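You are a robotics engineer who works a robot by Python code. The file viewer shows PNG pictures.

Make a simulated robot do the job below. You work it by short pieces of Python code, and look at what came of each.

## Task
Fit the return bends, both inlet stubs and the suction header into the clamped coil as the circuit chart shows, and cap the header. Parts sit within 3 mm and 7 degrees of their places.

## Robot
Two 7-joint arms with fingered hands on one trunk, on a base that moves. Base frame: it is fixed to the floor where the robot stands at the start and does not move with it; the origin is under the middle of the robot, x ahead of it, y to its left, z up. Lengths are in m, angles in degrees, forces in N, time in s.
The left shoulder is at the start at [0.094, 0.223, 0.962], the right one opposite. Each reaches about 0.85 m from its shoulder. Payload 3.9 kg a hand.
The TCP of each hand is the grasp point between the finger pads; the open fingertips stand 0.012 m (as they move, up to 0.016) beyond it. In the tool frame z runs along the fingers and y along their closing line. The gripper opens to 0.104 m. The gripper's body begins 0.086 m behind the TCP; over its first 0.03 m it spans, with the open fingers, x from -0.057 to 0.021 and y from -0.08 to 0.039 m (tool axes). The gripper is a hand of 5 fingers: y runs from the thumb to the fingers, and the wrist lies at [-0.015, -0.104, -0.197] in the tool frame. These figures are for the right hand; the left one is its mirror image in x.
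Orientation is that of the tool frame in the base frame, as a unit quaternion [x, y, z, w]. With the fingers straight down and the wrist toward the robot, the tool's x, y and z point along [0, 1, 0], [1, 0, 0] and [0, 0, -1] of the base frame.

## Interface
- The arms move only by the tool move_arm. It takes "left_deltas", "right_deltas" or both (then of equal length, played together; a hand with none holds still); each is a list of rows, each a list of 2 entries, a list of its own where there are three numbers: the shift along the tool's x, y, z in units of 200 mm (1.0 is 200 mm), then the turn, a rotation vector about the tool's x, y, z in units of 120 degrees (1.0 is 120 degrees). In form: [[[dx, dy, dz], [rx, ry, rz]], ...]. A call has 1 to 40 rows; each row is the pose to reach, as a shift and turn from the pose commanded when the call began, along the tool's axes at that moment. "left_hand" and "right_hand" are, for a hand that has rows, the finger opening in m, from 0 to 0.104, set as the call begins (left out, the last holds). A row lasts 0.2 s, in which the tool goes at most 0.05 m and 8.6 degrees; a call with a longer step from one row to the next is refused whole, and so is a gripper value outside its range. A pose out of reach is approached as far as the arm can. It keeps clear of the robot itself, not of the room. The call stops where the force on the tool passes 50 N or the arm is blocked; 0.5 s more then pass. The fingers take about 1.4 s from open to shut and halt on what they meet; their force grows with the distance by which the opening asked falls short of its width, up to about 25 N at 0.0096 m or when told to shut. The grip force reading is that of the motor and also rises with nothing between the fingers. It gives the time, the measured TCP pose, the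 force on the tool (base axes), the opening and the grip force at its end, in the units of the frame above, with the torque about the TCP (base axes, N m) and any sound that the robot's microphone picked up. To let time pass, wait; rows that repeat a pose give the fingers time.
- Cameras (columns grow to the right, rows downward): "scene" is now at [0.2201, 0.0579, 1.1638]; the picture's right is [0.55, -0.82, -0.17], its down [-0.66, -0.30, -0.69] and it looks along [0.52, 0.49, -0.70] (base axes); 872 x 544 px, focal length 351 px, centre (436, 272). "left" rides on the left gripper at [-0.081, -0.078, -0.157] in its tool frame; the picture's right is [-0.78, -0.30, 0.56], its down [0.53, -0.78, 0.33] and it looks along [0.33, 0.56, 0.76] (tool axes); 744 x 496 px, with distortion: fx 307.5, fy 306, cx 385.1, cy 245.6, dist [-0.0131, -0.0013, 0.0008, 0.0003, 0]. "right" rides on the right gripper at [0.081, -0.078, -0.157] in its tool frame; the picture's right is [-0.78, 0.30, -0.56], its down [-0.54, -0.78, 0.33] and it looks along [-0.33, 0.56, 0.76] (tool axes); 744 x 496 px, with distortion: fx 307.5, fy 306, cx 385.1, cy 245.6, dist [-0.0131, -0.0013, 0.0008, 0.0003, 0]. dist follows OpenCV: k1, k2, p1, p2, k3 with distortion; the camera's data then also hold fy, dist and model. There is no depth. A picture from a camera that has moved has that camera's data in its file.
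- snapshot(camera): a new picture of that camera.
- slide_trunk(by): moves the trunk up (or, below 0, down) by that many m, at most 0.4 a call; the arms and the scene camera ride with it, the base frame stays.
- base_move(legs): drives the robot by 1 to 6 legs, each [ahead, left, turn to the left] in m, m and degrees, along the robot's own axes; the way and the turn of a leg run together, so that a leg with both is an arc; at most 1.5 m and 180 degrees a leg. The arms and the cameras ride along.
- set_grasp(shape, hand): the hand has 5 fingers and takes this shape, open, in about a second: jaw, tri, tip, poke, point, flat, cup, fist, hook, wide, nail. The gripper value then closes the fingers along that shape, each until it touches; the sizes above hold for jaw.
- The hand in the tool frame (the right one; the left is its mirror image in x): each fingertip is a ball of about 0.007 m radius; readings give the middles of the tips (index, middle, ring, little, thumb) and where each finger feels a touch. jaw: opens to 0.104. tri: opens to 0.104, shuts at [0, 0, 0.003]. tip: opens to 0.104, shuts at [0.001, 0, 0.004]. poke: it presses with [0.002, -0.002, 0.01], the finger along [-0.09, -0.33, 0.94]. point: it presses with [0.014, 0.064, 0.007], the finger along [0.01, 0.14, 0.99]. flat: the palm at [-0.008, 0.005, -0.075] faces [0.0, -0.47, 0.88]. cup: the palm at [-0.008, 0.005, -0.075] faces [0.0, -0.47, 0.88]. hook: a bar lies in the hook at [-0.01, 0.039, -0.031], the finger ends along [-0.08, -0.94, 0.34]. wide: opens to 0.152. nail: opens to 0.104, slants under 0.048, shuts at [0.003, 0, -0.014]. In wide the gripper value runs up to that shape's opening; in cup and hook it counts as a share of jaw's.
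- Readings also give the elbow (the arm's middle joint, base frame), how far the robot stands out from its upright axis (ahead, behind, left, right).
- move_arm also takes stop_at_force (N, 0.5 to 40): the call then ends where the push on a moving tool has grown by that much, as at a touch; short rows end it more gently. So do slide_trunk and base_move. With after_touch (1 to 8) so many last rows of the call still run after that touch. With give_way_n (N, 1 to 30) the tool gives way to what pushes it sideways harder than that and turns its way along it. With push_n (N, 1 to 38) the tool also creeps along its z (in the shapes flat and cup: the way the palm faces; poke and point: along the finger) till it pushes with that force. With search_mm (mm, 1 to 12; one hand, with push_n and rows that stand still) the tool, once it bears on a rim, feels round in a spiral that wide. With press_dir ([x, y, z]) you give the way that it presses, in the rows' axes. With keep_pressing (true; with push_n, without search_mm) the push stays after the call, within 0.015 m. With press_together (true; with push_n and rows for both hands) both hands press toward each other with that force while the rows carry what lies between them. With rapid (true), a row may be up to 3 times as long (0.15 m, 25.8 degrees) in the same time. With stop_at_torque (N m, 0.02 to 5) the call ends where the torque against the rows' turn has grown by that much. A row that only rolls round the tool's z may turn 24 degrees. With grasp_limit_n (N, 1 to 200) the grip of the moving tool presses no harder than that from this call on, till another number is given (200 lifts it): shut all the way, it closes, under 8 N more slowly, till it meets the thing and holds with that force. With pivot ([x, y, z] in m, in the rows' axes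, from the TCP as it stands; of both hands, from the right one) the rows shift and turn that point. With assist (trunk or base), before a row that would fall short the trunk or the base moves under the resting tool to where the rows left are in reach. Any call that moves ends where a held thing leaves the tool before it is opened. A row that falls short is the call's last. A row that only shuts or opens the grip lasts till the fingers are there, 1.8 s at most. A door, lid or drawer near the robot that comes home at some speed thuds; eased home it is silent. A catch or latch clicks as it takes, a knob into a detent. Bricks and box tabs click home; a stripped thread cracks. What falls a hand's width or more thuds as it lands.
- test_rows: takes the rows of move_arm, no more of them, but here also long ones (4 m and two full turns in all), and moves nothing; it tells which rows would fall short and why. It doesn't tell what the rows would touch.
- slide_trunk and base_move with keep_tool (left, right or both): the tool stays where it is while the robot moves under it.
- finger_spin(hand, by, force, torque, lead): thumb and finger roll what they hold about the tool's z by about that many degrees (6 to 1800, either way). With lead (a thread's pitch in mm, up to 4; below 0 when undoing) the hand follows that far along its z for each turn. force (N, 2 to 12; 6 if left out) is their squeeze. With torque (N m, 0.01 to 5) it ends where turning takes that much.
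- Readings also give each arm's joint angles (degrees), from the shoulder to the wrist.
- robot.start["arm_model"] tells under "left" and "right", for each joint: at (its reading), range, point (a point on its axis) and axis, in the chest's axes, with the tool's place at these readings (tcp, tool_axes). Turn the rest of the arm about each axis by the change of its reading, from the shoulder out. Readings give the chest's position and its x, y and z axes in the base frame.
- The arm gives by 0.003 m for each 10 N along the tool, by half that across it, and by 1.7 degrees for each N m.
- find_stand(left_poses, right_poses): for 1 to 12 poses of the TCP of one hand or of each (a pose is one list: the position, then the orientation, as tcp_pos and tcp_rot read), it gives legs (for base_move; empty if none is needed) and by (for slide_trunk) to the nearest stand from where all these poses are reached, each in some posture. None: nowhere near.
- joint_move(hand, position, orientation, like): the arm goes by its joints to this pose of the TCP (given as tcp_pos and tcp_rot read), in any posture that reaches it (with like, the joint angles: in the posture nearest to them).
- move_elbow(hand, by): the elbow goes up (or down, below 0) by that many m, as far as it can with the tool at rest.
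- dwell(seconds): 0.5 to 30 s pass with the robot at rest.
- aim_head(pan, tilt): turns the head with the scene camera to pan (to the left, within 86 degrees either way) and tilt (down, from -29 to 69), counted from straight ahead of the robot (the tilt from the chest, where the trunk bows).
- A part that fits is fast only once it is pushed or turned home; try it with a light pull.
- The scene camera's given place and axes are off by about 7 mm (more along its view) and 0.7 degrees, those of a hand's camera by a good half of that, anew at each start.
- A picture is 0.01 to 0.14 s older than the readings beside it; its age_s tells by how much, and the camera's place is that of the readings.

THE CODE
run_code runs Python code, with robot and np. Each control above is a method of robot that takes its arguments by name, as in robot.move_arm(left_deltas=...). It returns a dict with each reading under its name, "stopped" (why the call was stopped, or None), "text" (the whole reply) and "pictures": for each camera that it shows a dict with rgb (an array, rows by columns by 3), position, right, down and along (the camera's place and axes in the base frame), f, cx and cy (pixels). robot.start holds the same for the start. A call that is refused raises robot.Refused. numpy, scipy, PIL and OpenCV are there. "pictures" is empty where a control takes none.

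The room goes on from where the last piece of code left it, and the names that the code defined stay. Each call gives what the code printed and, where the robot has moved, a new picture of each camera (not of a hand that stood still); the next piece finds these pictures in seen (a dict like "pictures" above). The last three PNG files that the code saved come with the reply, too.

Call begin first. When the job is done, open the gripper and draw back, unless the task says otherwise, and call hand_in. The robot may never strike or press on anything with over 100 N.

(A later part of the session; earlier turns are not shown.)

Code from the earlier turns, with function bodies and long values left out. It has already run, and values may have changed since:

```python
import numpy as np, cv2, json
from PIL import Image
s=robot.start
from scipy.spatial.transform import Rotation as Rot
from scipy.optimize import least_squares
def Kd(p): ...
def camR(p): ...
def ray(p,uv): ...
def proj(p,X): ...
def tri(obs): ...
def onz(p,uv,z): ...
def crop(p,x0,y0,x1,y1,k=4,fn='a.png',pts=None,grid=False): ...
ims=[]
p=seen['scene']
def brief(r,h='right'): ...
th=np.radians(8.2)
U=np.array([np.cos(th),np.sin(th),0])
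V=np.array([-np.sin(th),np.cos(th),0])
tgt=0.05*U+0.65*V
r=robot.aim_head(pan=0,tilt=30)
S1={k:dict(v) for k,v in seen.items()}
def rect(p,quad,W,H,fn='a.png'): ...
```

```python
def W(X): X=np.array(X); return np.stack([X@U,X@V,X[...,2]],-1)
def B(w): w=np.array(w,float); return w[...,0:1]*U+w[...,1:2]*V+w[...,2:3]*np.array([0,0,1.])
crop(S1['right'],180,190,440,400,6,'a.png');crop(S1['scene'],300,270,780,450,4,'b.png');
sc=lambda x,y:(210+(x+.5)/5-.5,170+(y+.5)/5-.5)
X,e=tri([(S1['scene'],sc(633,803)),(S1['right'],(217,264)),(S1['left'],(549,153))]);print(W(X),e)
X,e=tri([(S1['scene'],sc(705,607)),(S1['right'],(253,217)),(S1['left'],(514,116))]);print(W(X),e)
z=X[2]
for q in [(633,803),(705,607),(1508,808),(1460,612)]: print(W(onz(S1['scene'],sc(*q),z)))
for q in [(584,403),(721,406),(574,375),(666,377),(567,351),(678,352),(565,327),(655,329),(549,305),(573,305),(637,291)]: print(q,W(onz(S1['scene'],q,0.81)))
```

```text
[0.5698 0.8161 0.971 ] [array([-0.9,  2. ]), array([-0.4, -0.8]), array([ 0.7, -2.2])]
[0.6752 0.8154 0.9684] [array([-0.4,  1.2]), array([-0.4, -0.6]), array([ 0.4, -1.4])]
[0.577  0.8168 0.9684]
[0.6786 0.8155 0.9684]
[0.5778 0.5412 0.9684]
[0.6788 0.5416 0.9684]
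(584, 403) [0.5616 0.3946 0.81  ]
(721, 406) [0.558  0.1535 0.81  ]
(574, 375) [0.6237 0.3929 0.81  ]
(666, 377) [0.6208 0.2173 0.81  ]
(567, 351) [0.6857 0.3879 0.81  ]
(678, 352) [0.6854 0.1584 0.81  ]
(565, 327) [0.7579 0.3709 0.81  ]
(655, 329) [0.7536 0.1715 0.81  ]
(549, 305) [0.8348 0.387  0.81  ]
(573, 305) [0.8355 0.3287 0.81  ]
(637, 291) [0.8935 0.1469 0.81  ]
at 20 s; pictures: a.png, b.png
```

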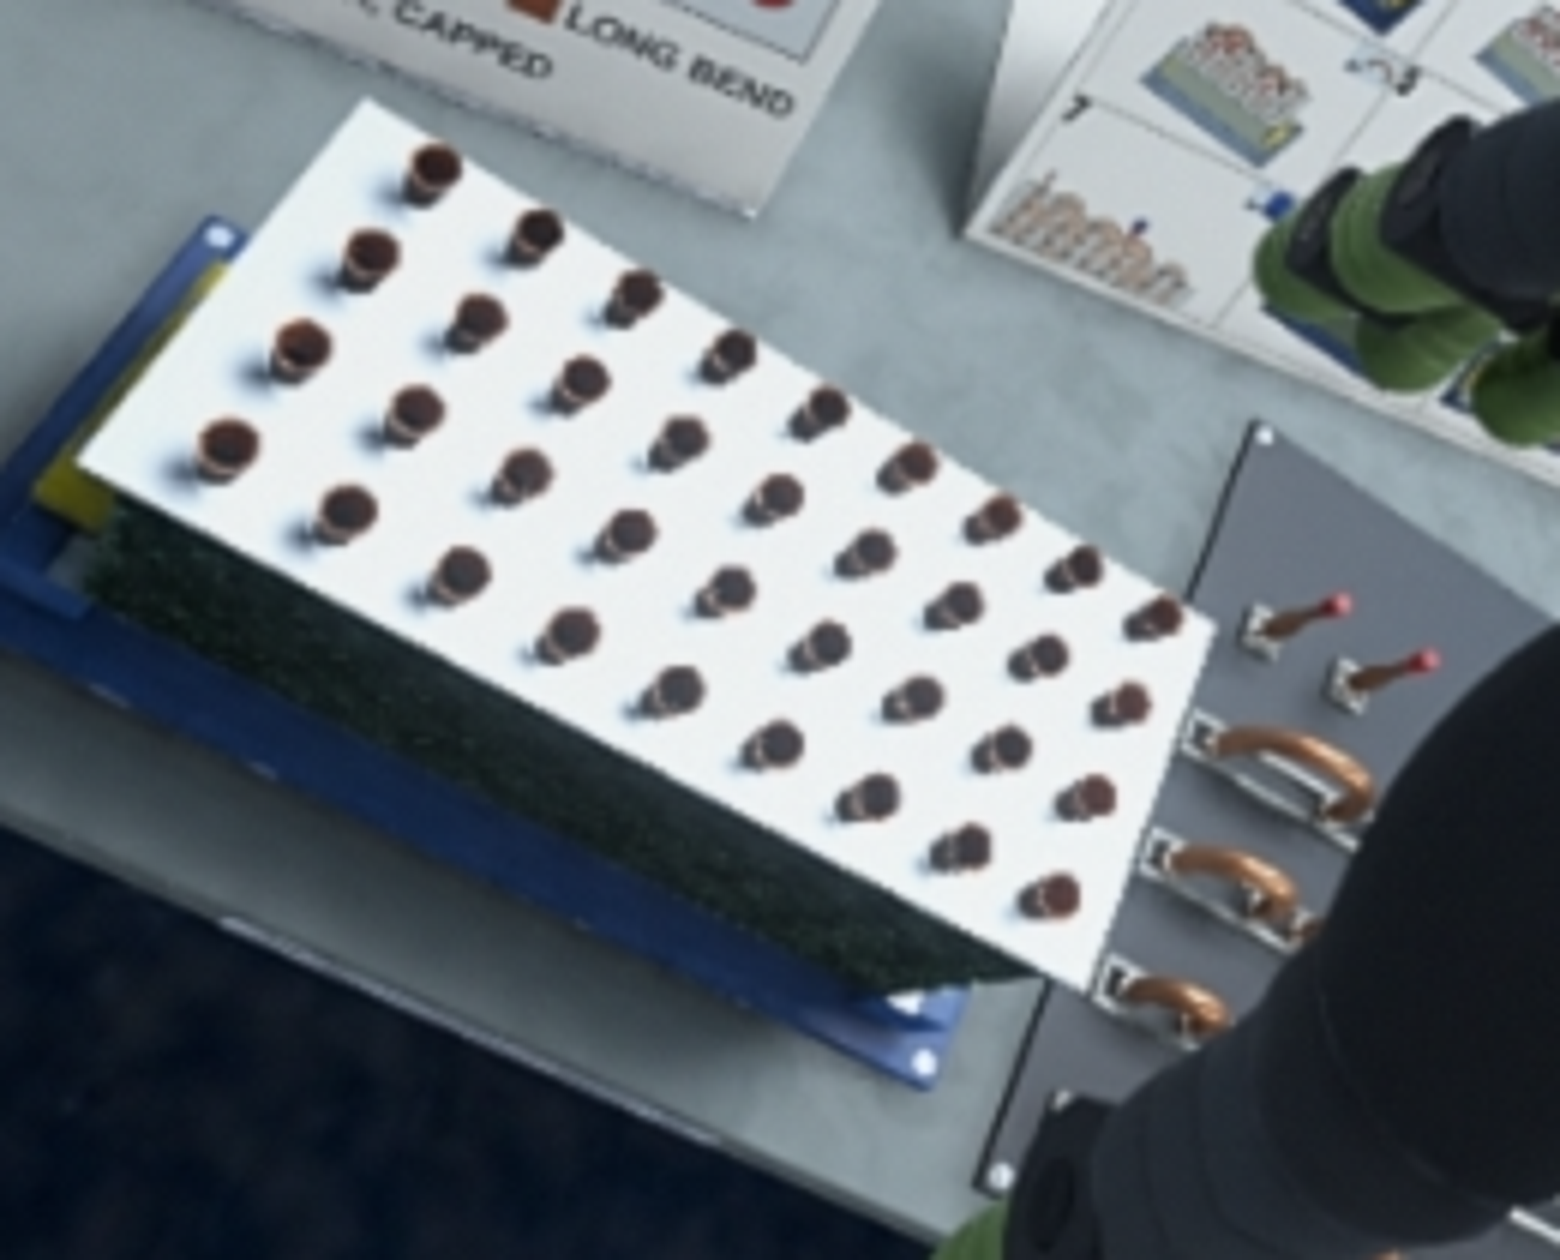

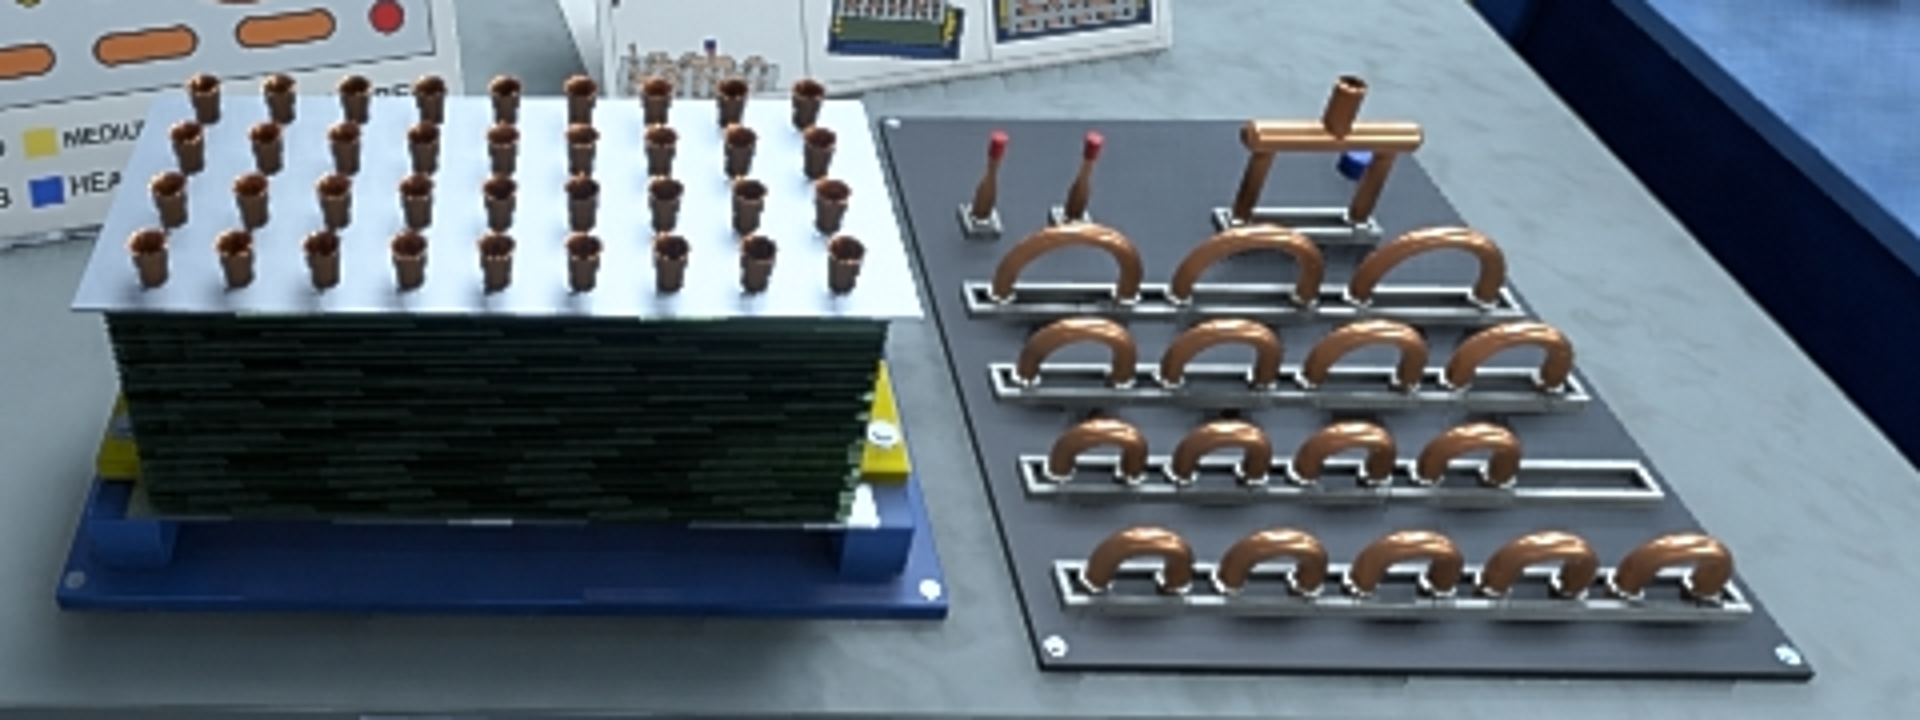

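```python
AM=s['arm_model']
def fk(h,q,full=False):
    m=AM[h];R=np.eye(3);t=np.zeros(3);pts=[];axs=[]
    for i in range(7):
        a=np.array(m['axis'][i]);a=a/np.linalg.norm(a);p=np.array(m['point'][i])
        pts.append(R@p+t);axs.append(R@a)
        Ri=Rot.from_rotvec(a*np.radians(q[i]-m['at'][i])).as_matrix()
        t=R@(p-Ri@p)+t;R=R@Ri
    Ta=np.array(m['tool_axes']).T;u_,_,vt=np.linalg.svd(Ta)
    out=(R@np.array(m['tcp'])+t,R@u_@vt)
    return out+(np.array(pts),np.array(axs)) if full else out
r=robot.dwell(seconds=0.5)
def chest(r): return np.array(r['chest position']),np.array(r['chest axes']).T
cp,cR=chest(r)
for h in('right','left'):
    p_,R_,pts,_=fk(h,r[h+'_joint angles'],True);print(cp+cR@p_,r[h+'_tcp_pos']);print(W(pts@cR.T+cp))
RW=np.array([U,V,[0,0,1]]).T
def Rdown(yaw=0,pitch=0,roll=0):
    # tool orientation in base frame; yaw about z (deg, ccw), pitch>0: fingers point forward, roll about u
    R0=np.array([[0,1,0],[1,0,0],[0,0,-1.]]).T
    return RW@Rot.from_euler('z',yaw,degrees=True).as_matrix()@Rot.from_euler('x',roll,degrees=True).as_matrix()@Rot.from_euler('y',-pitch,degrees=True).as_matrix()@R0
def ik(h,p,R,q0,cp,cR,wreg=0.002):
    lo,hi=np.array(AM[h]['range']).T
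    pc=cR.T@(p-cp);Rc=cR.T@R;mid=(lo+hi)/2;half=(hi-lo)/2
    def f(q):
        a,b=fk(h,q);return np.r_[(a-pc)*10,Rot.from_matrix(b@Rc.T).as_rotvec()*2,wreg*((q-mid)/half)**3]
    o=least_squares(f,np.clip(q0,lo+1,hi-1),bounds=(lo,hi),max_nfev=60,x_scale=30)
    a,b=fk(h,o.x)
    return o.x,np.linalg.norm(a-pc),np.min(np.minimum(o.x-lo,hi-o.x))
tg=[((0.56,0.395,0.80),0),((0.56,0.15,0.80),0),((0.745,0.18,0.82),0),((0.80,0.22,0.83),0),((0.85,0.14,0.78),0),((0.575,0.80,0.99),0),((0.678,0.80,0.99),0),((0.575,0.56,0.99),0),((0.63,0.54,0.99),90),((0.63,0.54,0.99),-90),((0.63,0.8,1.0),-45),((0.63,0.66,1.0),45)]
poses=[list(B(w))+list(Rot.from_matrix(Rdown(y)).as_quat()) for w,y in tg]
print(robot.find_stand(right_poses=poses))
```

```text
[0.3735 0.7613 1.3413] [0.3742, 0.7638, 1.34]
[[0.0782 0.4994 1.1307]
 [0.0787 0.4299 1.1307]
 [0.147  0.4275 1.2014]
 [0.3029 0.4414 1.3702]
 [0.3349 0.5121 1.4312]
 [0.3735 0.6834 1.5383]
 [0.4067 0.684  1.4945]]
[0.198  1.0498 1.2639] [0.1993, 1.0521, 1.2625]
[[0.0758 0.8065 1.1307]
 [0.0753 0.876  1.1307]
 [0.0524 0.9588 1.1785]
 [0.0134 1.1481 1.3034]
 [0.0864 1.1183 1.3631]
 [0.2405 1.0237 1.4609]
 [0.2738 1.0243 1.4171]]
{'stopped': None, 'text': 'legs: [[0.075, -0.075, 0.0], [0.0, 0.0, 30.0]]\nby: 0.0', 'legs': [[0.075, -0.075, 0.0], [0.0, 0.0, 30.0]], 'by': 0.0, 'pictures': {}}
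at 20 s; pictures: scene
```

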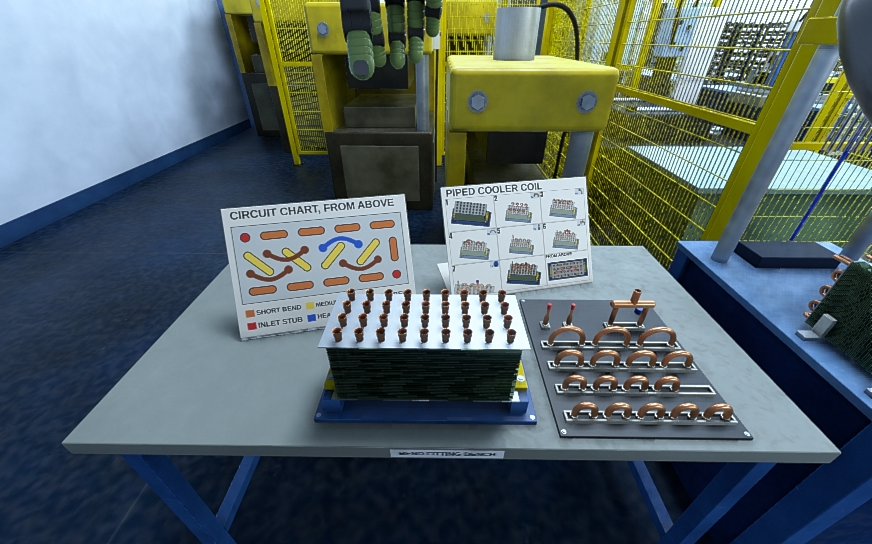

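```python
q0=np.array([40,40,0,80,0,0,0.])
rng=np.random.default_rng(0)
lo,hi=np.array(AM['right']['range']).T
# branches for a typical pose
cp2=cp+0.17*U
for k in range(14):
    q,e,m=ik('right',B((0.62,0.55,0.99)),Rdown(0),rng.uniform(lo,hi),cp2,cR,0.02)
    if e<1e-3: print(np.round(q),round(m),W(fk('right',q,True)[2][3]@cR.T+cp2))
```

```text
[114.  41. -99. 132.  67. -85.  94.] 12 [0.4973 0.2341 1.2177]
[-48. 144.  62. 132.  72. -70. 100.] 3 [0.4731 0.2544 1.2935]
[ -47.  144.   61.  132. -108.   69.  -80.] 3 [0.472  0.2556 1.2964]
[ 117.   40. -102.  132. -112.   83.  -85.] 12 [0.4942 0.2356 1.2291]
[ 117.   40. -102.  132. -112.   83.  -85.] 12 [0.4942 0.2356 1.229 ]
[ 118.   40. -102.  132. -112.   82.  -85.] 12 [0.4935 0.236  1.2315]
[114.  41. -99. 132.  67. -85.  94.] 12 [0.4973 0.2341 1.2177]
[-48. 144.  62. 132.  72. -70. 100.] 3 [0.4731 0.2544 1.2935]
[-48. 144.  62. 132.  72. -70. 100.] 3 [0.4731 0.2544 1.2935]
[114.  41. -99. 132.  67. -85.  94.] 12 [0.4973 0.2341 1.2177]
at 20 s; pictures: none, as the robot has not moved
```

```python
qa=np.array([117,40,-102,132,-112,83,-85.])
for bu,bv,z in [(0.15,0.6,1.13),(0.2,0.6,1.13),(0.15,0.6,1.25),(0.2,0.6,1.25),(0.2,0.68,1.25),(0.2,0.68,1.18),(0.22,0.55,1.22)]:
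    c=B((bu-0.01,bv,z));out=[]
    for w,y in tg:
        q,e,m=ik('right',B(w),Rdown(y),qa,c,cR,0.02)
        out.append('%d/%d'%(e*1000,m))
    print(bu,bv,z,out)
c=B((0.19,0.65,1.2))
for w,y in tg:
    q,e,m=ik('right',B(w),Rdown(y),qa,c,cR,0.02);print(w,y,np.round(q),W(fk('right',q,True)[2][3]@cR.T+c))
```

```text
0.15 0.6 1.13 ['0/13', '0/32', '0/17', '0/16', '14/0', '0/7', '0/4', '0/22', '34/0', '0/11', '20/0', '0/32']
0.2 0.6 1.13 ['0/5', '0/24', '0/24', '0/25', '3/0', '0/5', '0/6', '0/13', '31/0', '0/13', '17/0', '0/34']
0.15 0.6 1.25 ['2/0', '0/21', '0/19', '0/12', '30/0', '0/6', '0/4', '0/22', '13/0', '0/15', '19/0', '0/39']
0.2 0.6 1.25 ['6/0', '0/16', '0/32', '0/30', '12/0', '0/4', '0/6', '0/13', '18/0', '0/17', '16/0', '0/33']
0.2 0.68 1.25 ['0/0', '0/32', '0/0', '0/0', '29/0', '0/16', '0/19', '0/5', '28/0', '0/19', '0/5', '0/26']
0.2 0.68 1.18 ['0/3', '0/36', '0/1', '0/5', '20/0', '0/17', '0/20', '0/4', '35/0', '0/17', '0/5', '0/25']
0.22 0.55 1.22 ['2/0', '0/13', '0/29', '0/34', '0/7', '6/0', '4/0', '0/15', '16/0', '0/15', '38/0', '0/35']
(0.56, 0.395, 0.8) 0 [   3.   56.  -30.  130. -164.   68. -126.] [0.2465 0.1607 1.004 ]
(0.56, 0.15, 0.8) 0 [  28.   94.  -67.  104. -138.   14. -129.] [0.2383 0.0974 1.2053]
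(0.745, 0.18, 0.82) 0 [  74.   67.  -96.   77. -106.   29. -159.] [0.3682 0.1319 1.1463]
(0.8, 0.22, 0.83) 0 [  78.   57.  -97.   69. -105.   32. -157.] [0.4184 0.162  1.1424]
(0.85, 0.14, 0.78) 0 [  75.   46. -103.   43.  -90.   22. -172.] [0.4571 0.2031 1.1141]
(0.575, 0.8, 0.99) 0 [ 111.  -10. -105.  101. -111.   84.  -65.] [0.5362 0.5061 1.286 ]
(0.678, 0.8, 0.99) 0 [ 105.   -8. -104.   83. -115.   79.  -83.] [0.5475 0.4903 1.2529]
(0.575, 0.56, 0.99) 0 [ 110.   35. -108.  137. -124.   84.  -73.] [0.5019 0.2542 1.2666]
(0.63, 0.54, 0.99) 90 [ 135.   34. -147.  124. -100.    9. -172.] [0.4541 0.2546 1.3666]
(0.63, 0.54, 0.99) -90 [ 119.   10. -123.   98.  -75.   97.  -13.] [0.5302 0.389  1.3265]
(0.63, 0.8, 1.0) -45 [ 110.  -23. -107.   70.  -94.  100.  -46.] [0.5148 0.5713 1.2728]
(0.63, 0.66, 1.0) 45 [ 101.   31.  -98.  116. -114.   57. -130.] [0.5218 0.2777 1.2309]
at 20 s; pictures: none, as the robot has not moved
```

```python
qb=np.array([114,41,-99,132,67,-85,94.])
tg2=[((0.56,0.395,0.80),0),((0.56,0.395,0.98),0),((0.56,0.15,0.80),0),((0.745,0.18,0.82),0),((0.80,0.22,0.83),0),((0.85,0.14,0.78),0),((0.575,0.80,0.99),0),((0.678,0.78,0.99),0),((0.575,0.56,1.03),0),((0.63,0.54,0.99),90),((0.63,0.54,0.99),-90),((0.63,0.8,1.0),45),((0.63,0.66,1.0),-45)]
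for bu,bv,z in [(0.15,0.6,1.13),(0.2,0.6,1.13),(0.15,0.6,1.2),(0.2,0.6,1.2),(0.15,0.66,1.2),(0.2,0.66,1.2),(0.15,0.66,1.13),(0.2,0.66,1.13)]:
    c=B((bu-0.01,bv,z));out=[]
    for w,y in tg2:
        q,e,m=ik('right',B(w),Rdown(y),qb,c,cR,0.02)
        out.append('%d/%d'%(e*1000,m))
    print(bu,bv,z,out)
c=B((0.16,0.63,1.15))
for w,y in tg2:
    q,e,m=ik('right',B(w),Rdown(y),qb,c,cR,0.02);print(w,y,np.round(q),W(fk('right',q,True)[2][3]@cR.T+c))
```

```text
0.15 0.6 1.13 ['0/14', '0/9', '0/32', '0/64', '0/61', '2/6', '0/7', '0/9', '0/24', '0/39', '0/11', '0/18', '0/15']
0.2 0.6 1.13 ['0/5', '1/0', '0/24', '0/53', '0/60', '0/45', '0/6', '0/11', '0/15', '0/40', '0/10', '0/20', '0/15']
0.15 0.6 1.2 ['0/21', '0/8', '0/39', '0/68', '0/56', '15/5', '0/7', '0/9', '0/21', '0/43', '0/12', '0/19', '0/15']
0.2 0.6 1.2 ['0/13', '4/0', '0/31', '0/59', '0/68', '0/32', '0/5', '0/11', '0/12', '0/39', '0/4', '0/20', '0/15']
0.15 0.66 1.2 ['0/22', '0/9', '0/48', '0/59', '0/47', '31/5', '0/17', '0/20', '0/15', '0/44', '0/13', '0/29', '0/21']
0.2 0.66 1.2 ['0/14', '0/0', '0/41', '0/68', '0/65', '5/5', '0/15', '0/21', '0/6', '0/38', '0/5', '0/30', '0/21']
0.15 0.66 1.13 ['0/15', '0/10', '0/41', '0/66', '0/54', '17/5', '0/17', '0/20', '0/18', '0/37', '0/14', '0/29', '0/20']
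0.2 0.66 1.13 ['0/6', '0/0', '0/34', '0/62', '0/63', '0/27', '0/16', '0/21', '0/9', '0/39', '0/11', '0/30', '0/21']
(0.56, 0.395, 0.8) 0 [ 44.  65. -68. 131.  24. -71.  72.] [0.309  0.1173 1.0337]
(0.56, 0.395, 0.98) 0 [ 95.  70. -83. 139.  61. -82.  71.] [0.3319 0.1046 1.1509]
(0.56, 0.15, 0.8) 0 [ 19.  96. -48. 109.  56. -23.  41.] [0.2116 0.078  1.168 ]
(0.745, 0.18, 0.82) 0 [ 61.  63. -64.  77.  67. -46.  17.] [0.3441 0.1223 1.0641]
(0.8, 0.22, 0.83) 0 [ 64.  51. -61.  67.  62. -51.  15.] [0.3963 0.1615 1.0478]
(0.85, 0.14, 0.78) 0 [ 75.  30. -66.   8.  94. -42. -34.] [0.4806 0.2592 1.0584]
(0.575, 0.8, 0.99) 0 [112. -11. -98.  92.  71. -86. 105.] [0.5031 0.489  1.2435]
(0.678, 0.78, 0.99) 0 [105.  -7. -95.  77.  64. -83.  87.] [0.5179 0.4676 1.2037]
(0.575, 0.56, 1.03) 0 [119.  33. -99. 128.  72. -84.  97.] [0.4615 0.2445 1.2648]
(0.63, 0.54, 0.99) 90 [ 85.  41. -70.  97. 106. -74. -35.] [0.4599 0.207  1.1141]
(0.63, 0.54, 0.99) -90 [ 125.    5. -124.   88.  111.  -99.  158.] [0.4884 0.3956 1.3049]
(0.63, 0.8, 1.0) 45 [ 99.   2. -86.  88.  69. -67.  46.] [0.5275 0.4159 1.1748]
(0.63, 0.66, 1.0) -45 [ 121.   -2. -111.   91.   90.  -95.  132.] [0.4944 0.4393 1.2898]
at 20 s; pictures: none, as the robot has not moved
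```

```python
r=robot.base_move(legs=[[0.12,0,0]]); print(r['robot x, y, heading'],r['stopped'])
cp,cR=chest(r)
wt=(0.64,0.58,1.16)
q,e,m=ik('right',B(wt),Rdown(0),qb,cp,cR,0.02);print(np.round(q),e,m)
try:
    r=robot.joint_move(hand='right',position=list(B(wt)),orientation=list(Rot.from_matrix(Rdown(0)).as_quat()),like=list(q))
    print(r['text'])
except robot.Refused as e: print('refused',e)
r=robot.aim_head(pan=-10,tilt=45)
```

```text
[0.073, 0.672, 9.1] None
[130.  31. -92. 103.  88. -88.  72.] 3.553301467222616e-06 27.10054836128134
time_s: 27.9
left_tcp_pos: [0.316, 1.0712, 1.2622]
left_tcp_rot: [0.651, 0.759, 0.002, -0.001]
left_force: [-0.2, -0.7, 0.0]
left_torque: [-0.03, 0.02, 0.02]
left_gripper_width: 0.1037
left_grip_force: 0.1
left_shape: jaw
left_fingertips: [[-0.006, 0.0578, 0.0027], [0.0114, 0.0593, 0.0037], [0.0271, 0.0601, -0.0013], [0.0425, 0.0565, -0.0199], [0.0003, -0.0587, 0.0022]]
left_joint angles: [29.2, 122.2, 21.6, 109.1, 121.8, -86.2, 27.5]
left_elbow: [-0.0309, 1.1563, 1.3036]
right_tcp_pos: [0.5514, 0.667, 1.1595]
right_tcp_rot: [0.653, 0.757, 0.001, 0.001]
right_force: [0.1, 1.3, -0.5]
right_torque: [0.0, -0.01, 0.0]
right_gripper_width: 0.1035
right_grip_force: 0.0
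right_shape: jaw
right_fingertips: [[0.0057, 0.0585, 0.0025], [-0.0115, 0.0586, 0.0039], [-0.0287, 0.059, 0.0], [-0.0429, 0.057, -0.0188], [0.0002, -0.0585, 0.0019]]
right_joint angles: [127.9, 31.1, -89.4, 102.8, 86.7, -89.7, 72.1]
right_elbow: [0.3995, 0.343, 1.2934]
trunk travel left (down, up): [-0.249, 0.143]
robot x, y, heading: [0.0729, 0.6719, 9.1]
stands out: [0.548, 0.395, 0.577, 0.434]
chest position: [0.0644, 0.6709, 1.1336]
chest axes: [[0.9855, 0.1521, -0.075], [-0.1526, 0.9883, -0.0011], [0.0739, 0.0125, 0.9972]]
head pan, tilt: [0.1, 30.0]
at 29 s; pictures: scene, right, left
```

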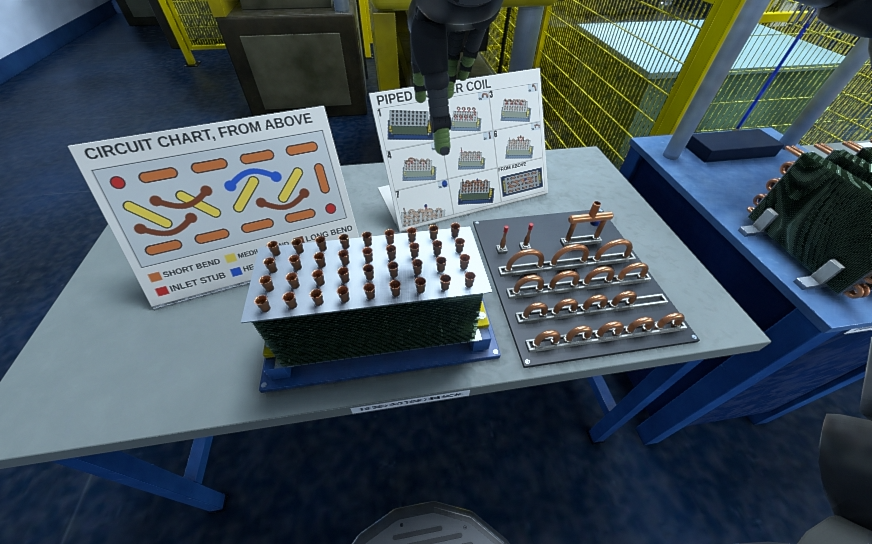

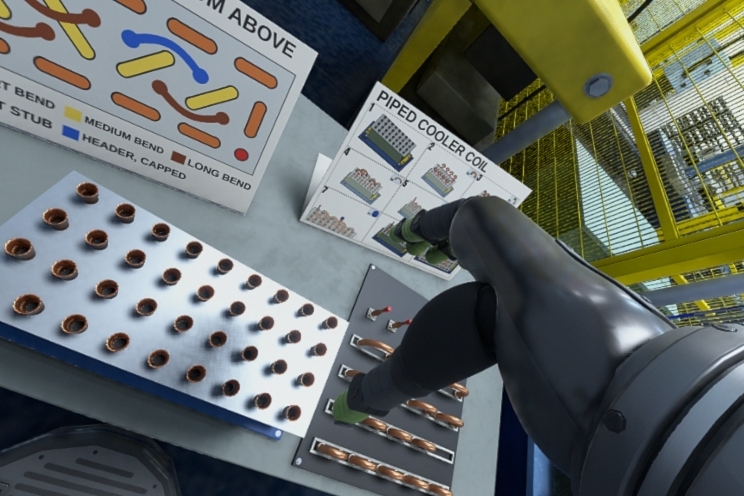

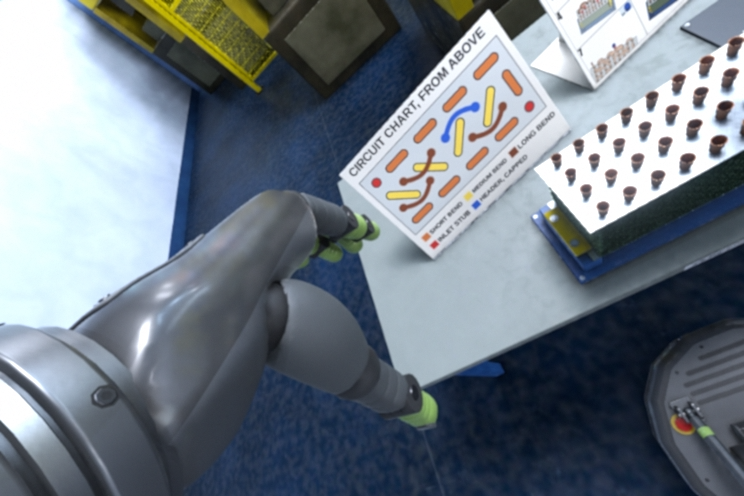

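```python
last=r
def upd(r):
    global last; last=r; return r
def pose(h='right',r=None):
    r=r or last
    return np.array(r[h+'_tcp_pos']),Rot.from_quat(r[h+'_tcp_rot']).as_matrix()
def rows_to(h,wps,step=0.03,astep=6,hold=0,base=None):
    p0,R0=base or pose(h);rows=[];pa,Ra=p0,R0
    for w,R in wps:
        pb=B(w) if w is not None else pa;Rb=R if R is not None else Ra
        rv=Rot.from_matrix(Ra.T@Rb).as_rotvec()
        n=max(1,int(np.ceil(max(np.linalg.norm(pb-pa)/step,np.degrees(np.linalg.norm(rv))/astep)-1e-9)))
        for i in range(1,n+1):
            p=pa+(pb-pa)*i/n;R_=Ra@Rot.from_rotvec(rv*i/n).as_matrix()
            rows.append([list(map(float,R0.T@(p-p0)/0.2)),list(map(float,np.degrees(Rot.from_matrix(R0.T@R_).as_rotvec())/120))])
        pa,Ra=pb,Rb
    rows+= [rows[-1]]*hold
    return rows
def path(wps,h='right',step=0.03,astep=6,hold=0,grip=None,**kw):
    rows=rows_to(h,wps,step,astep,hold)
    a={h+'_deltas':rows}
    if grip is not None:a[h+'_hand']=grip
    r=upd(robot.move_arm(**a,**kw))
    if r['stopped']: print('STOPPED:',r['stopped'])
    return r
def goto(w,R=None,h='right',**kw): return path([(w,R)],h,**kw)
Z=[[0,0,0],[0,0,0]]
def grip(wd,h='right',n=1,**kw): return upd(robot.move_arm(**{h+'_deltas':[Z]*n,h+'_hand':wd},**kw))
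def rel(d,h='right',n=1,hold=0,**kw):
    # shift in work frame, from the commanded pose
    p0,R0=pose(h);t=R0.T@B(d)/0.2
    rows=[[list(map(float,t*(i+1)/n)),[0,0,0]] for i in range(n)];rows+=[rows[-1]]*hold
    r=upd(robot.move_arm(**{h+'_deltas':rows},**kw))
    if r['stopped']: print('STOPPED:',r['stopped'])
    return r
def st(r=None,h='right'):
    r=r or last;p,R=pose(h,r)
    e=np.degrees(Rot.from_matrix(RW.T@R@Rdown(0).T@RW).as_euler('yxz'))
    print('t',r['time_s'],'W',W(p),'pitch/roll/yaw',np.round([-e[0],e[1],e[2]],1),'F',np.round(W(np.array(r[h+'_force'])),1),'T',r[h+'_torque'],'w',r[h+'_gripper_width'],'gf',r[h+'_grip_force'],'q',np.round(r[h+'_joint angles']).astype(int))
def snap(c): return robot.snapshot(camera=c)['pictures'][c]
tiles=[]
for sh in('tri','tip','nail'):
    upd(robot.set_grasp(shape=sh,hand='right'))
    for wd in(0.03,0.01):
        r=grip(wd);print(sh,wd,r['right_gripper_width'],r['right_fingertips'])
    tiles.append(np.hstack([crop(snap('right'),250,170,550,420,2,None),crop(snap('scene'),370,0,520,125+0,4,None)]))
Image.fromarray(np.vstack(tiles)).save('a.png')
print(list(r['pictures']));print(r['text'])
```

```text
tri 0.03 0.0289 [[0.0086, 0.0212, 0.0041], [-0.0087, 0.0222, 0.0043], [-0.0244, -0.0075, -0.0545], [-0.0377, -0.0079, -0.0615], [-0.0006, -0.0241, 0.003]]
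tri 0.01 0.011 [[0.0085, 0.0126, 0.0031], [-0.0079, 0.0117, 0.0036], [-0.0244, -0.0075, -0.0545], [-0.0377, -0.0079, -0.0615], [-0.0007, -0.0135, 0.0036]]
tip 0.03 0.0315 [[-0.0006, 0.0219, 0.0038], [-0.0091, -0.0032, -0.0472], [-0.0254, -0.007, -0.0561], [-0.0364, -0.0081, -0.0622], [-0.0006, -0.0227, 0.0033]]
tip 0.01 0.0107 [[0.0008, 0.0078, 0.0031], [-0.0087, -0.004, -0.0484], [-0.0254, -0.007, -0.0561], [-0.0364, -0.0081, -0.0622], [-0.0001, -0.0103, 0.002]]
nail 0.03 0.0288 [[0.0028, 0.0221, -0.0135], [-0.0087, -0.0039, -0.0464], [-0.0254, -0.007, -0.0561], [-0.0364, -0.0081, -0.0622], [0.0024, -0.0219, -0.0143]]
nail 0.01 0.0107 [[0.0033, 0.012, -0.014], [-0.0087, -0.0039, -0.0464], [-0.0254, -0.007, -0.0561], [-0.0364, -0.0081, -0.0622], [0.0015, -0.0135, -0.0156]]
[]
time_s: 42.4
left_tcp_pos: [0.316, 1.0713, 1.2622]
left_tcp_rot: [0.651, 0.759, 0.002, -0.001]
left_force: [0.4, -1.0, -0.2]
left_mean force: [0.13, 0.01, 0.18]
left_torque: [0.0, -0.02, 0.0]
left_gripper_width: 0.1037
left_grip_force: 0.1
left_shape: jaw
left_fingertips: [[-0.006, 0.0578, 0.0027], [0.0114, 0.0593, 0.0037], [0.0271, 0.0601, -0.0013], [0.0425, 0.0565, -0.0199], [0.0003, -0.0587, 0.0022]]
left_joint angles: [29.2, 122.2, 21.6, 109.1, 121.8, -86.2, 27.5]
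left_elbow: [-0.0309, 1.1563, 1.3036]
right_tcp_pos: [0.5515, 0.667, 1.1598]
right_tcp_rot: [0.653, 0.757, 0.001, 0.001]
right_force: [-0.5, -0.2, -0.4]
right_mean force: [0.31, 0.02, 0.12]
right_torque: [0.01, 0.05, 0.0]
right_gripper_width: 0.0107
right_grip_force: 0.0
right_shape: nail
right_fingertips: [[0.0033, 0.012, -0.014], [-0.0087, -0.0039, -0.0464], [-0.0254, -0.007, -0.0561], [-0.0364, -0.0081, -0.0622], [0.0015, -0.0135, -0.0156]]
right_joint angles: [127.9, 31.1, -89.4, 102.8, 86.7, -89.7, 72.1]
right_elbow: [0.3995, 0.343, 1.2934]
right joints allow a turn about the tool's z of: [110.0, -140.0]
trunk travel left (down, up): [-0.249, 0.143]
robot x, y, heading: [0.0729, 0.6719, 9.1]
stands out: [0.528, 0.395, 0.577, 0.434]
chest position: [0.0644, 0.6709, 1.1336]
chest axes: [[0.9855, 0.1521, -0.075], [-0.1526, 0.9883, -0.0011], [0.0739, 0.0125, 0.9972]]
head pan, tilt: [-10.0, 44.9]
at 42 s; pictures: scene, right, a.png
```

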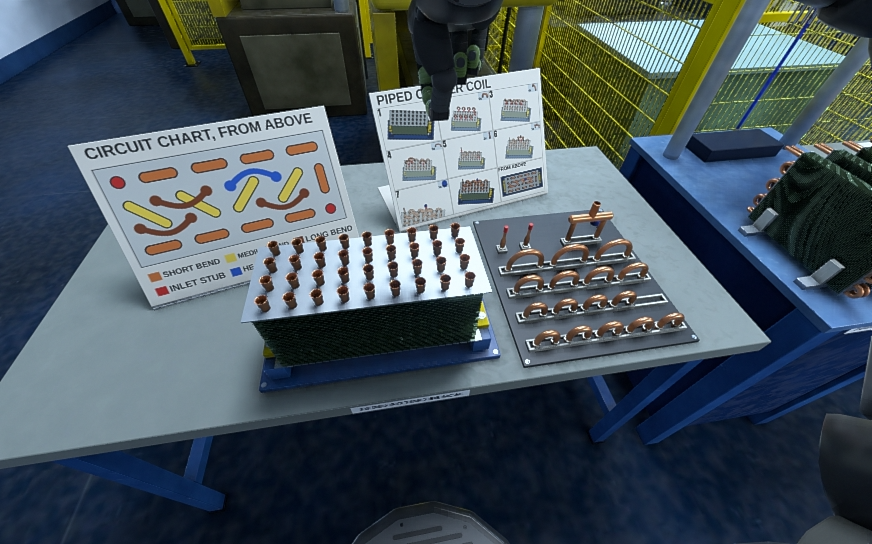

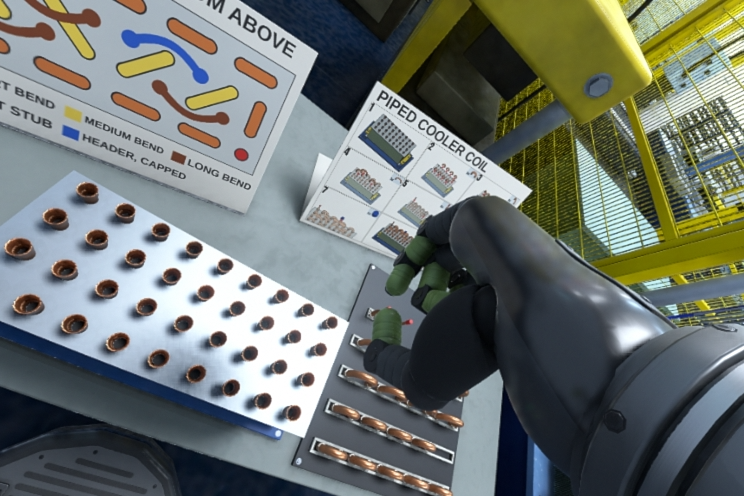

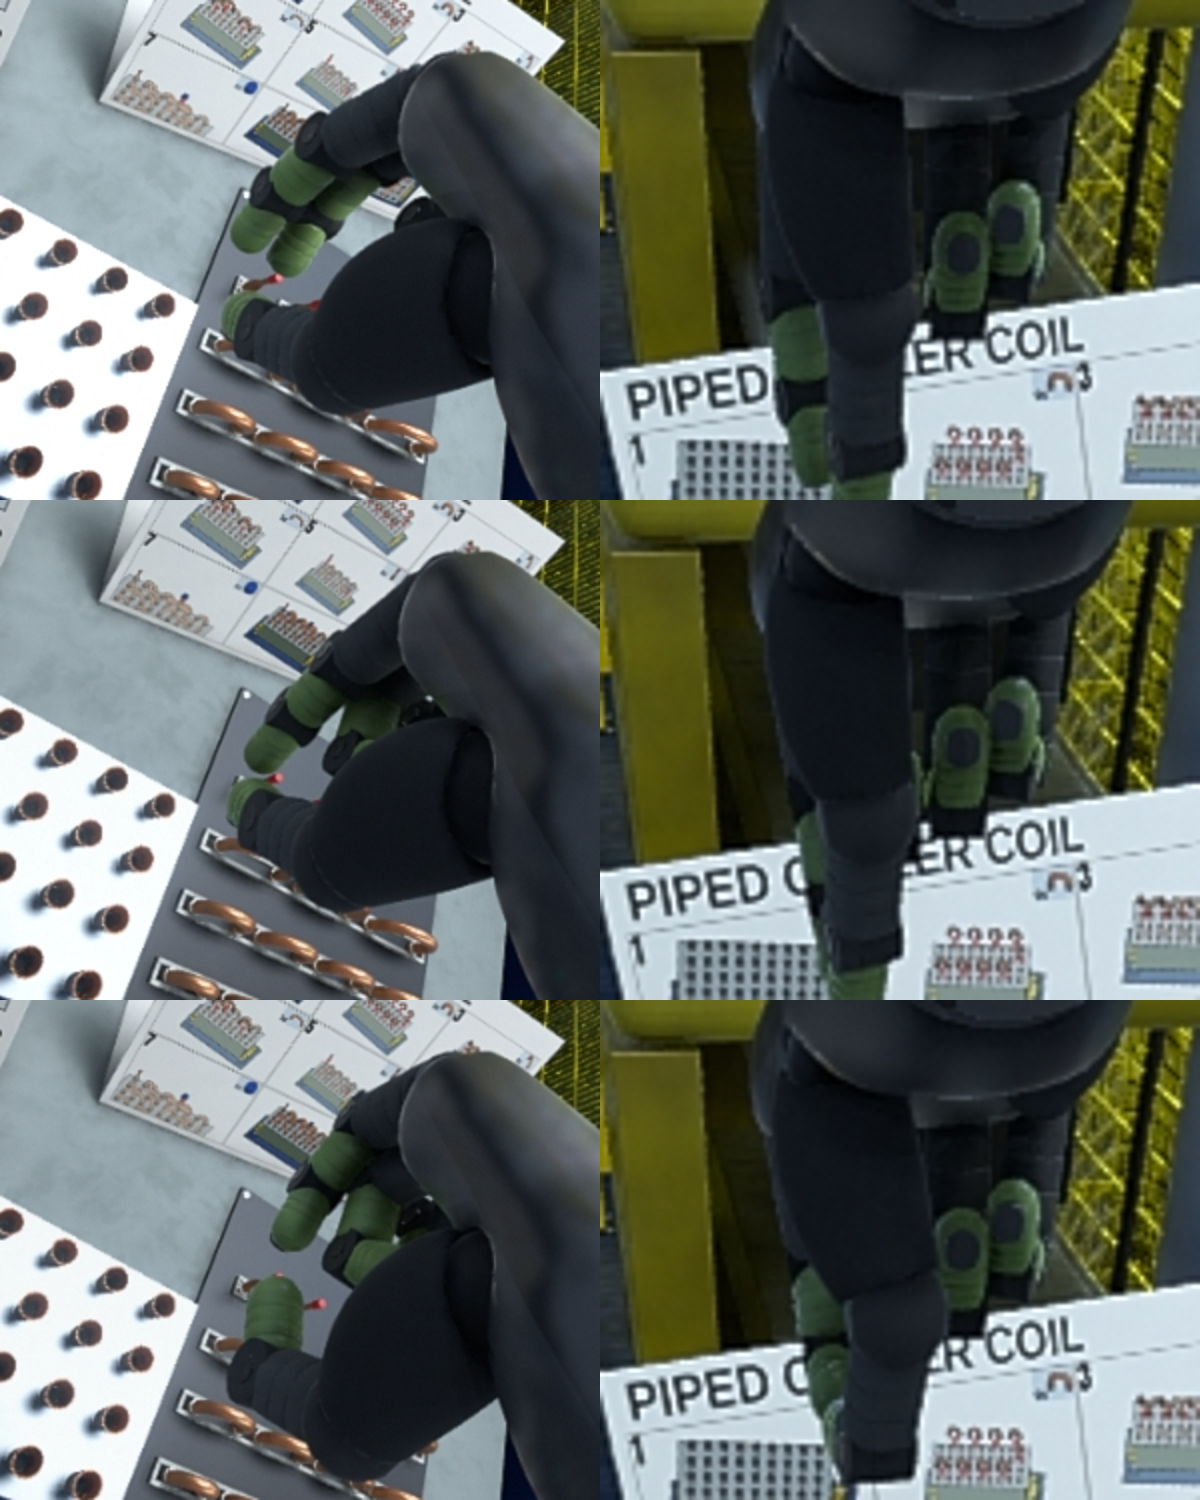

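```python
upd(robot.set_grasp(shape='tri',hand='right'))
views=[]
def shot(tag,h='right',store=True):
    rr=robot.snapshot(camera=h);p=dict(rr['pictures'][h]);p['tag']=tag;p['r']={k:v for k,v in last.items() if k not in('pictures','text')};p['cam']=h
    if store: views.append(p)
    return p
for w,y,pi,ro in [((0.66,0.62,1.06),0,0,0),((0.66,0.72,1.03),0,0,0),((0.66,0.52,1.03),0,0,0),((0.66,0.62,1.06),45,0,0),((0.62,0.64,1.06),90,0,0),((0.62,0.60,1.10),20,0,0),((0.62,0.56,1.06),-45,0,0)]:
    goto(w,Rdown(y,pi,ro),hold=2);st();shot('coil')
print(robot.snapshot(camera='right').keys())
v=views
Image.fromarray(np.vstack([np.hstack([v[0]['rgb'],v[1]['rgb']]),np.hstack([v[2]['rgb'],v[3]['rgb']]),np.hstack([v[4]['rgb'],v[5]['rgb']])])).save('a.png')
crop(v[2],0,180,400,496,4,'b.png');
```

```text
t 44.9 W [0.659  0.6169 1.0601] pitch/roll/yaw [ 0.1 -0.1 -0.2] F [-0.6 -0.5 -0.2] T [0.02, -0.03, 0.02] w 0.0966 gf 0.1 q [119  26 -96 106  76 -83  82]
t 47.0 W [0.6607 0.7222 1.0303] pitch/roll/yaw [0.2 0.1 0.1] F [ 0.2  0.1 -0.4] T [0.02, -0.02, -0.01] w 0.0966 gf 0.0 q [115   8 -96  94  73 -83  88]
t 49.7 W [0.6594 0.521  1.0313] pitch/roll/yaw [-0.4 -0.1  0.2] F [ 0.   0.3 -0.4] T [0.02, -0.02, -0.01] w 0.0966 gf 0.1 q [117  43 -99 114  73 -78  74]
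t 52.5 W [0.6604 0.6183 1.0571] pitch/roll/yaw [ 0.1  0.1 44.7] F [-1.6  0.6  0.1] T [-0.02, 0.03, -0.01] w 0.0966 gf 0.1 q [111  35 -90 102  90 -63  26]
t 55.4 W [0.6194 0.6396 1.0626] pitch/roll/yaw [-0.4 -0.2 90.1] F [-0.2  0.7 -0.3] T [-0.03, 0.01, -0.01] w 0.0966 gf 0.1 q [105  31 -81  93 116 -71 -27]
t 58.9 W [0.6202 0.5988 1.0986] pitch/roll/yaw [-0.2  0.3 20. ] F [ 0.1 -0.7  0.8] T [-0.03, 0.0, 0.0] w 0.0966 gf 0.0 q [125  36 -93 112  87 -74  61]
t 62.2 W [0.6188 0.5634 1.0598] pitch/roll/yaw [  0.2  -0.1 -45. ] F [-0.4  0.1  0.3] T [-0.01, 0.02, 0.01] w 0.0966 gf 0.0 q [ 128   21 -106  107   90 -101  124]
dict_keys(['stopped', 'text', 'taken', 'pictures'])
at 63 s; pictures: scene, right, a.png, b.png
```

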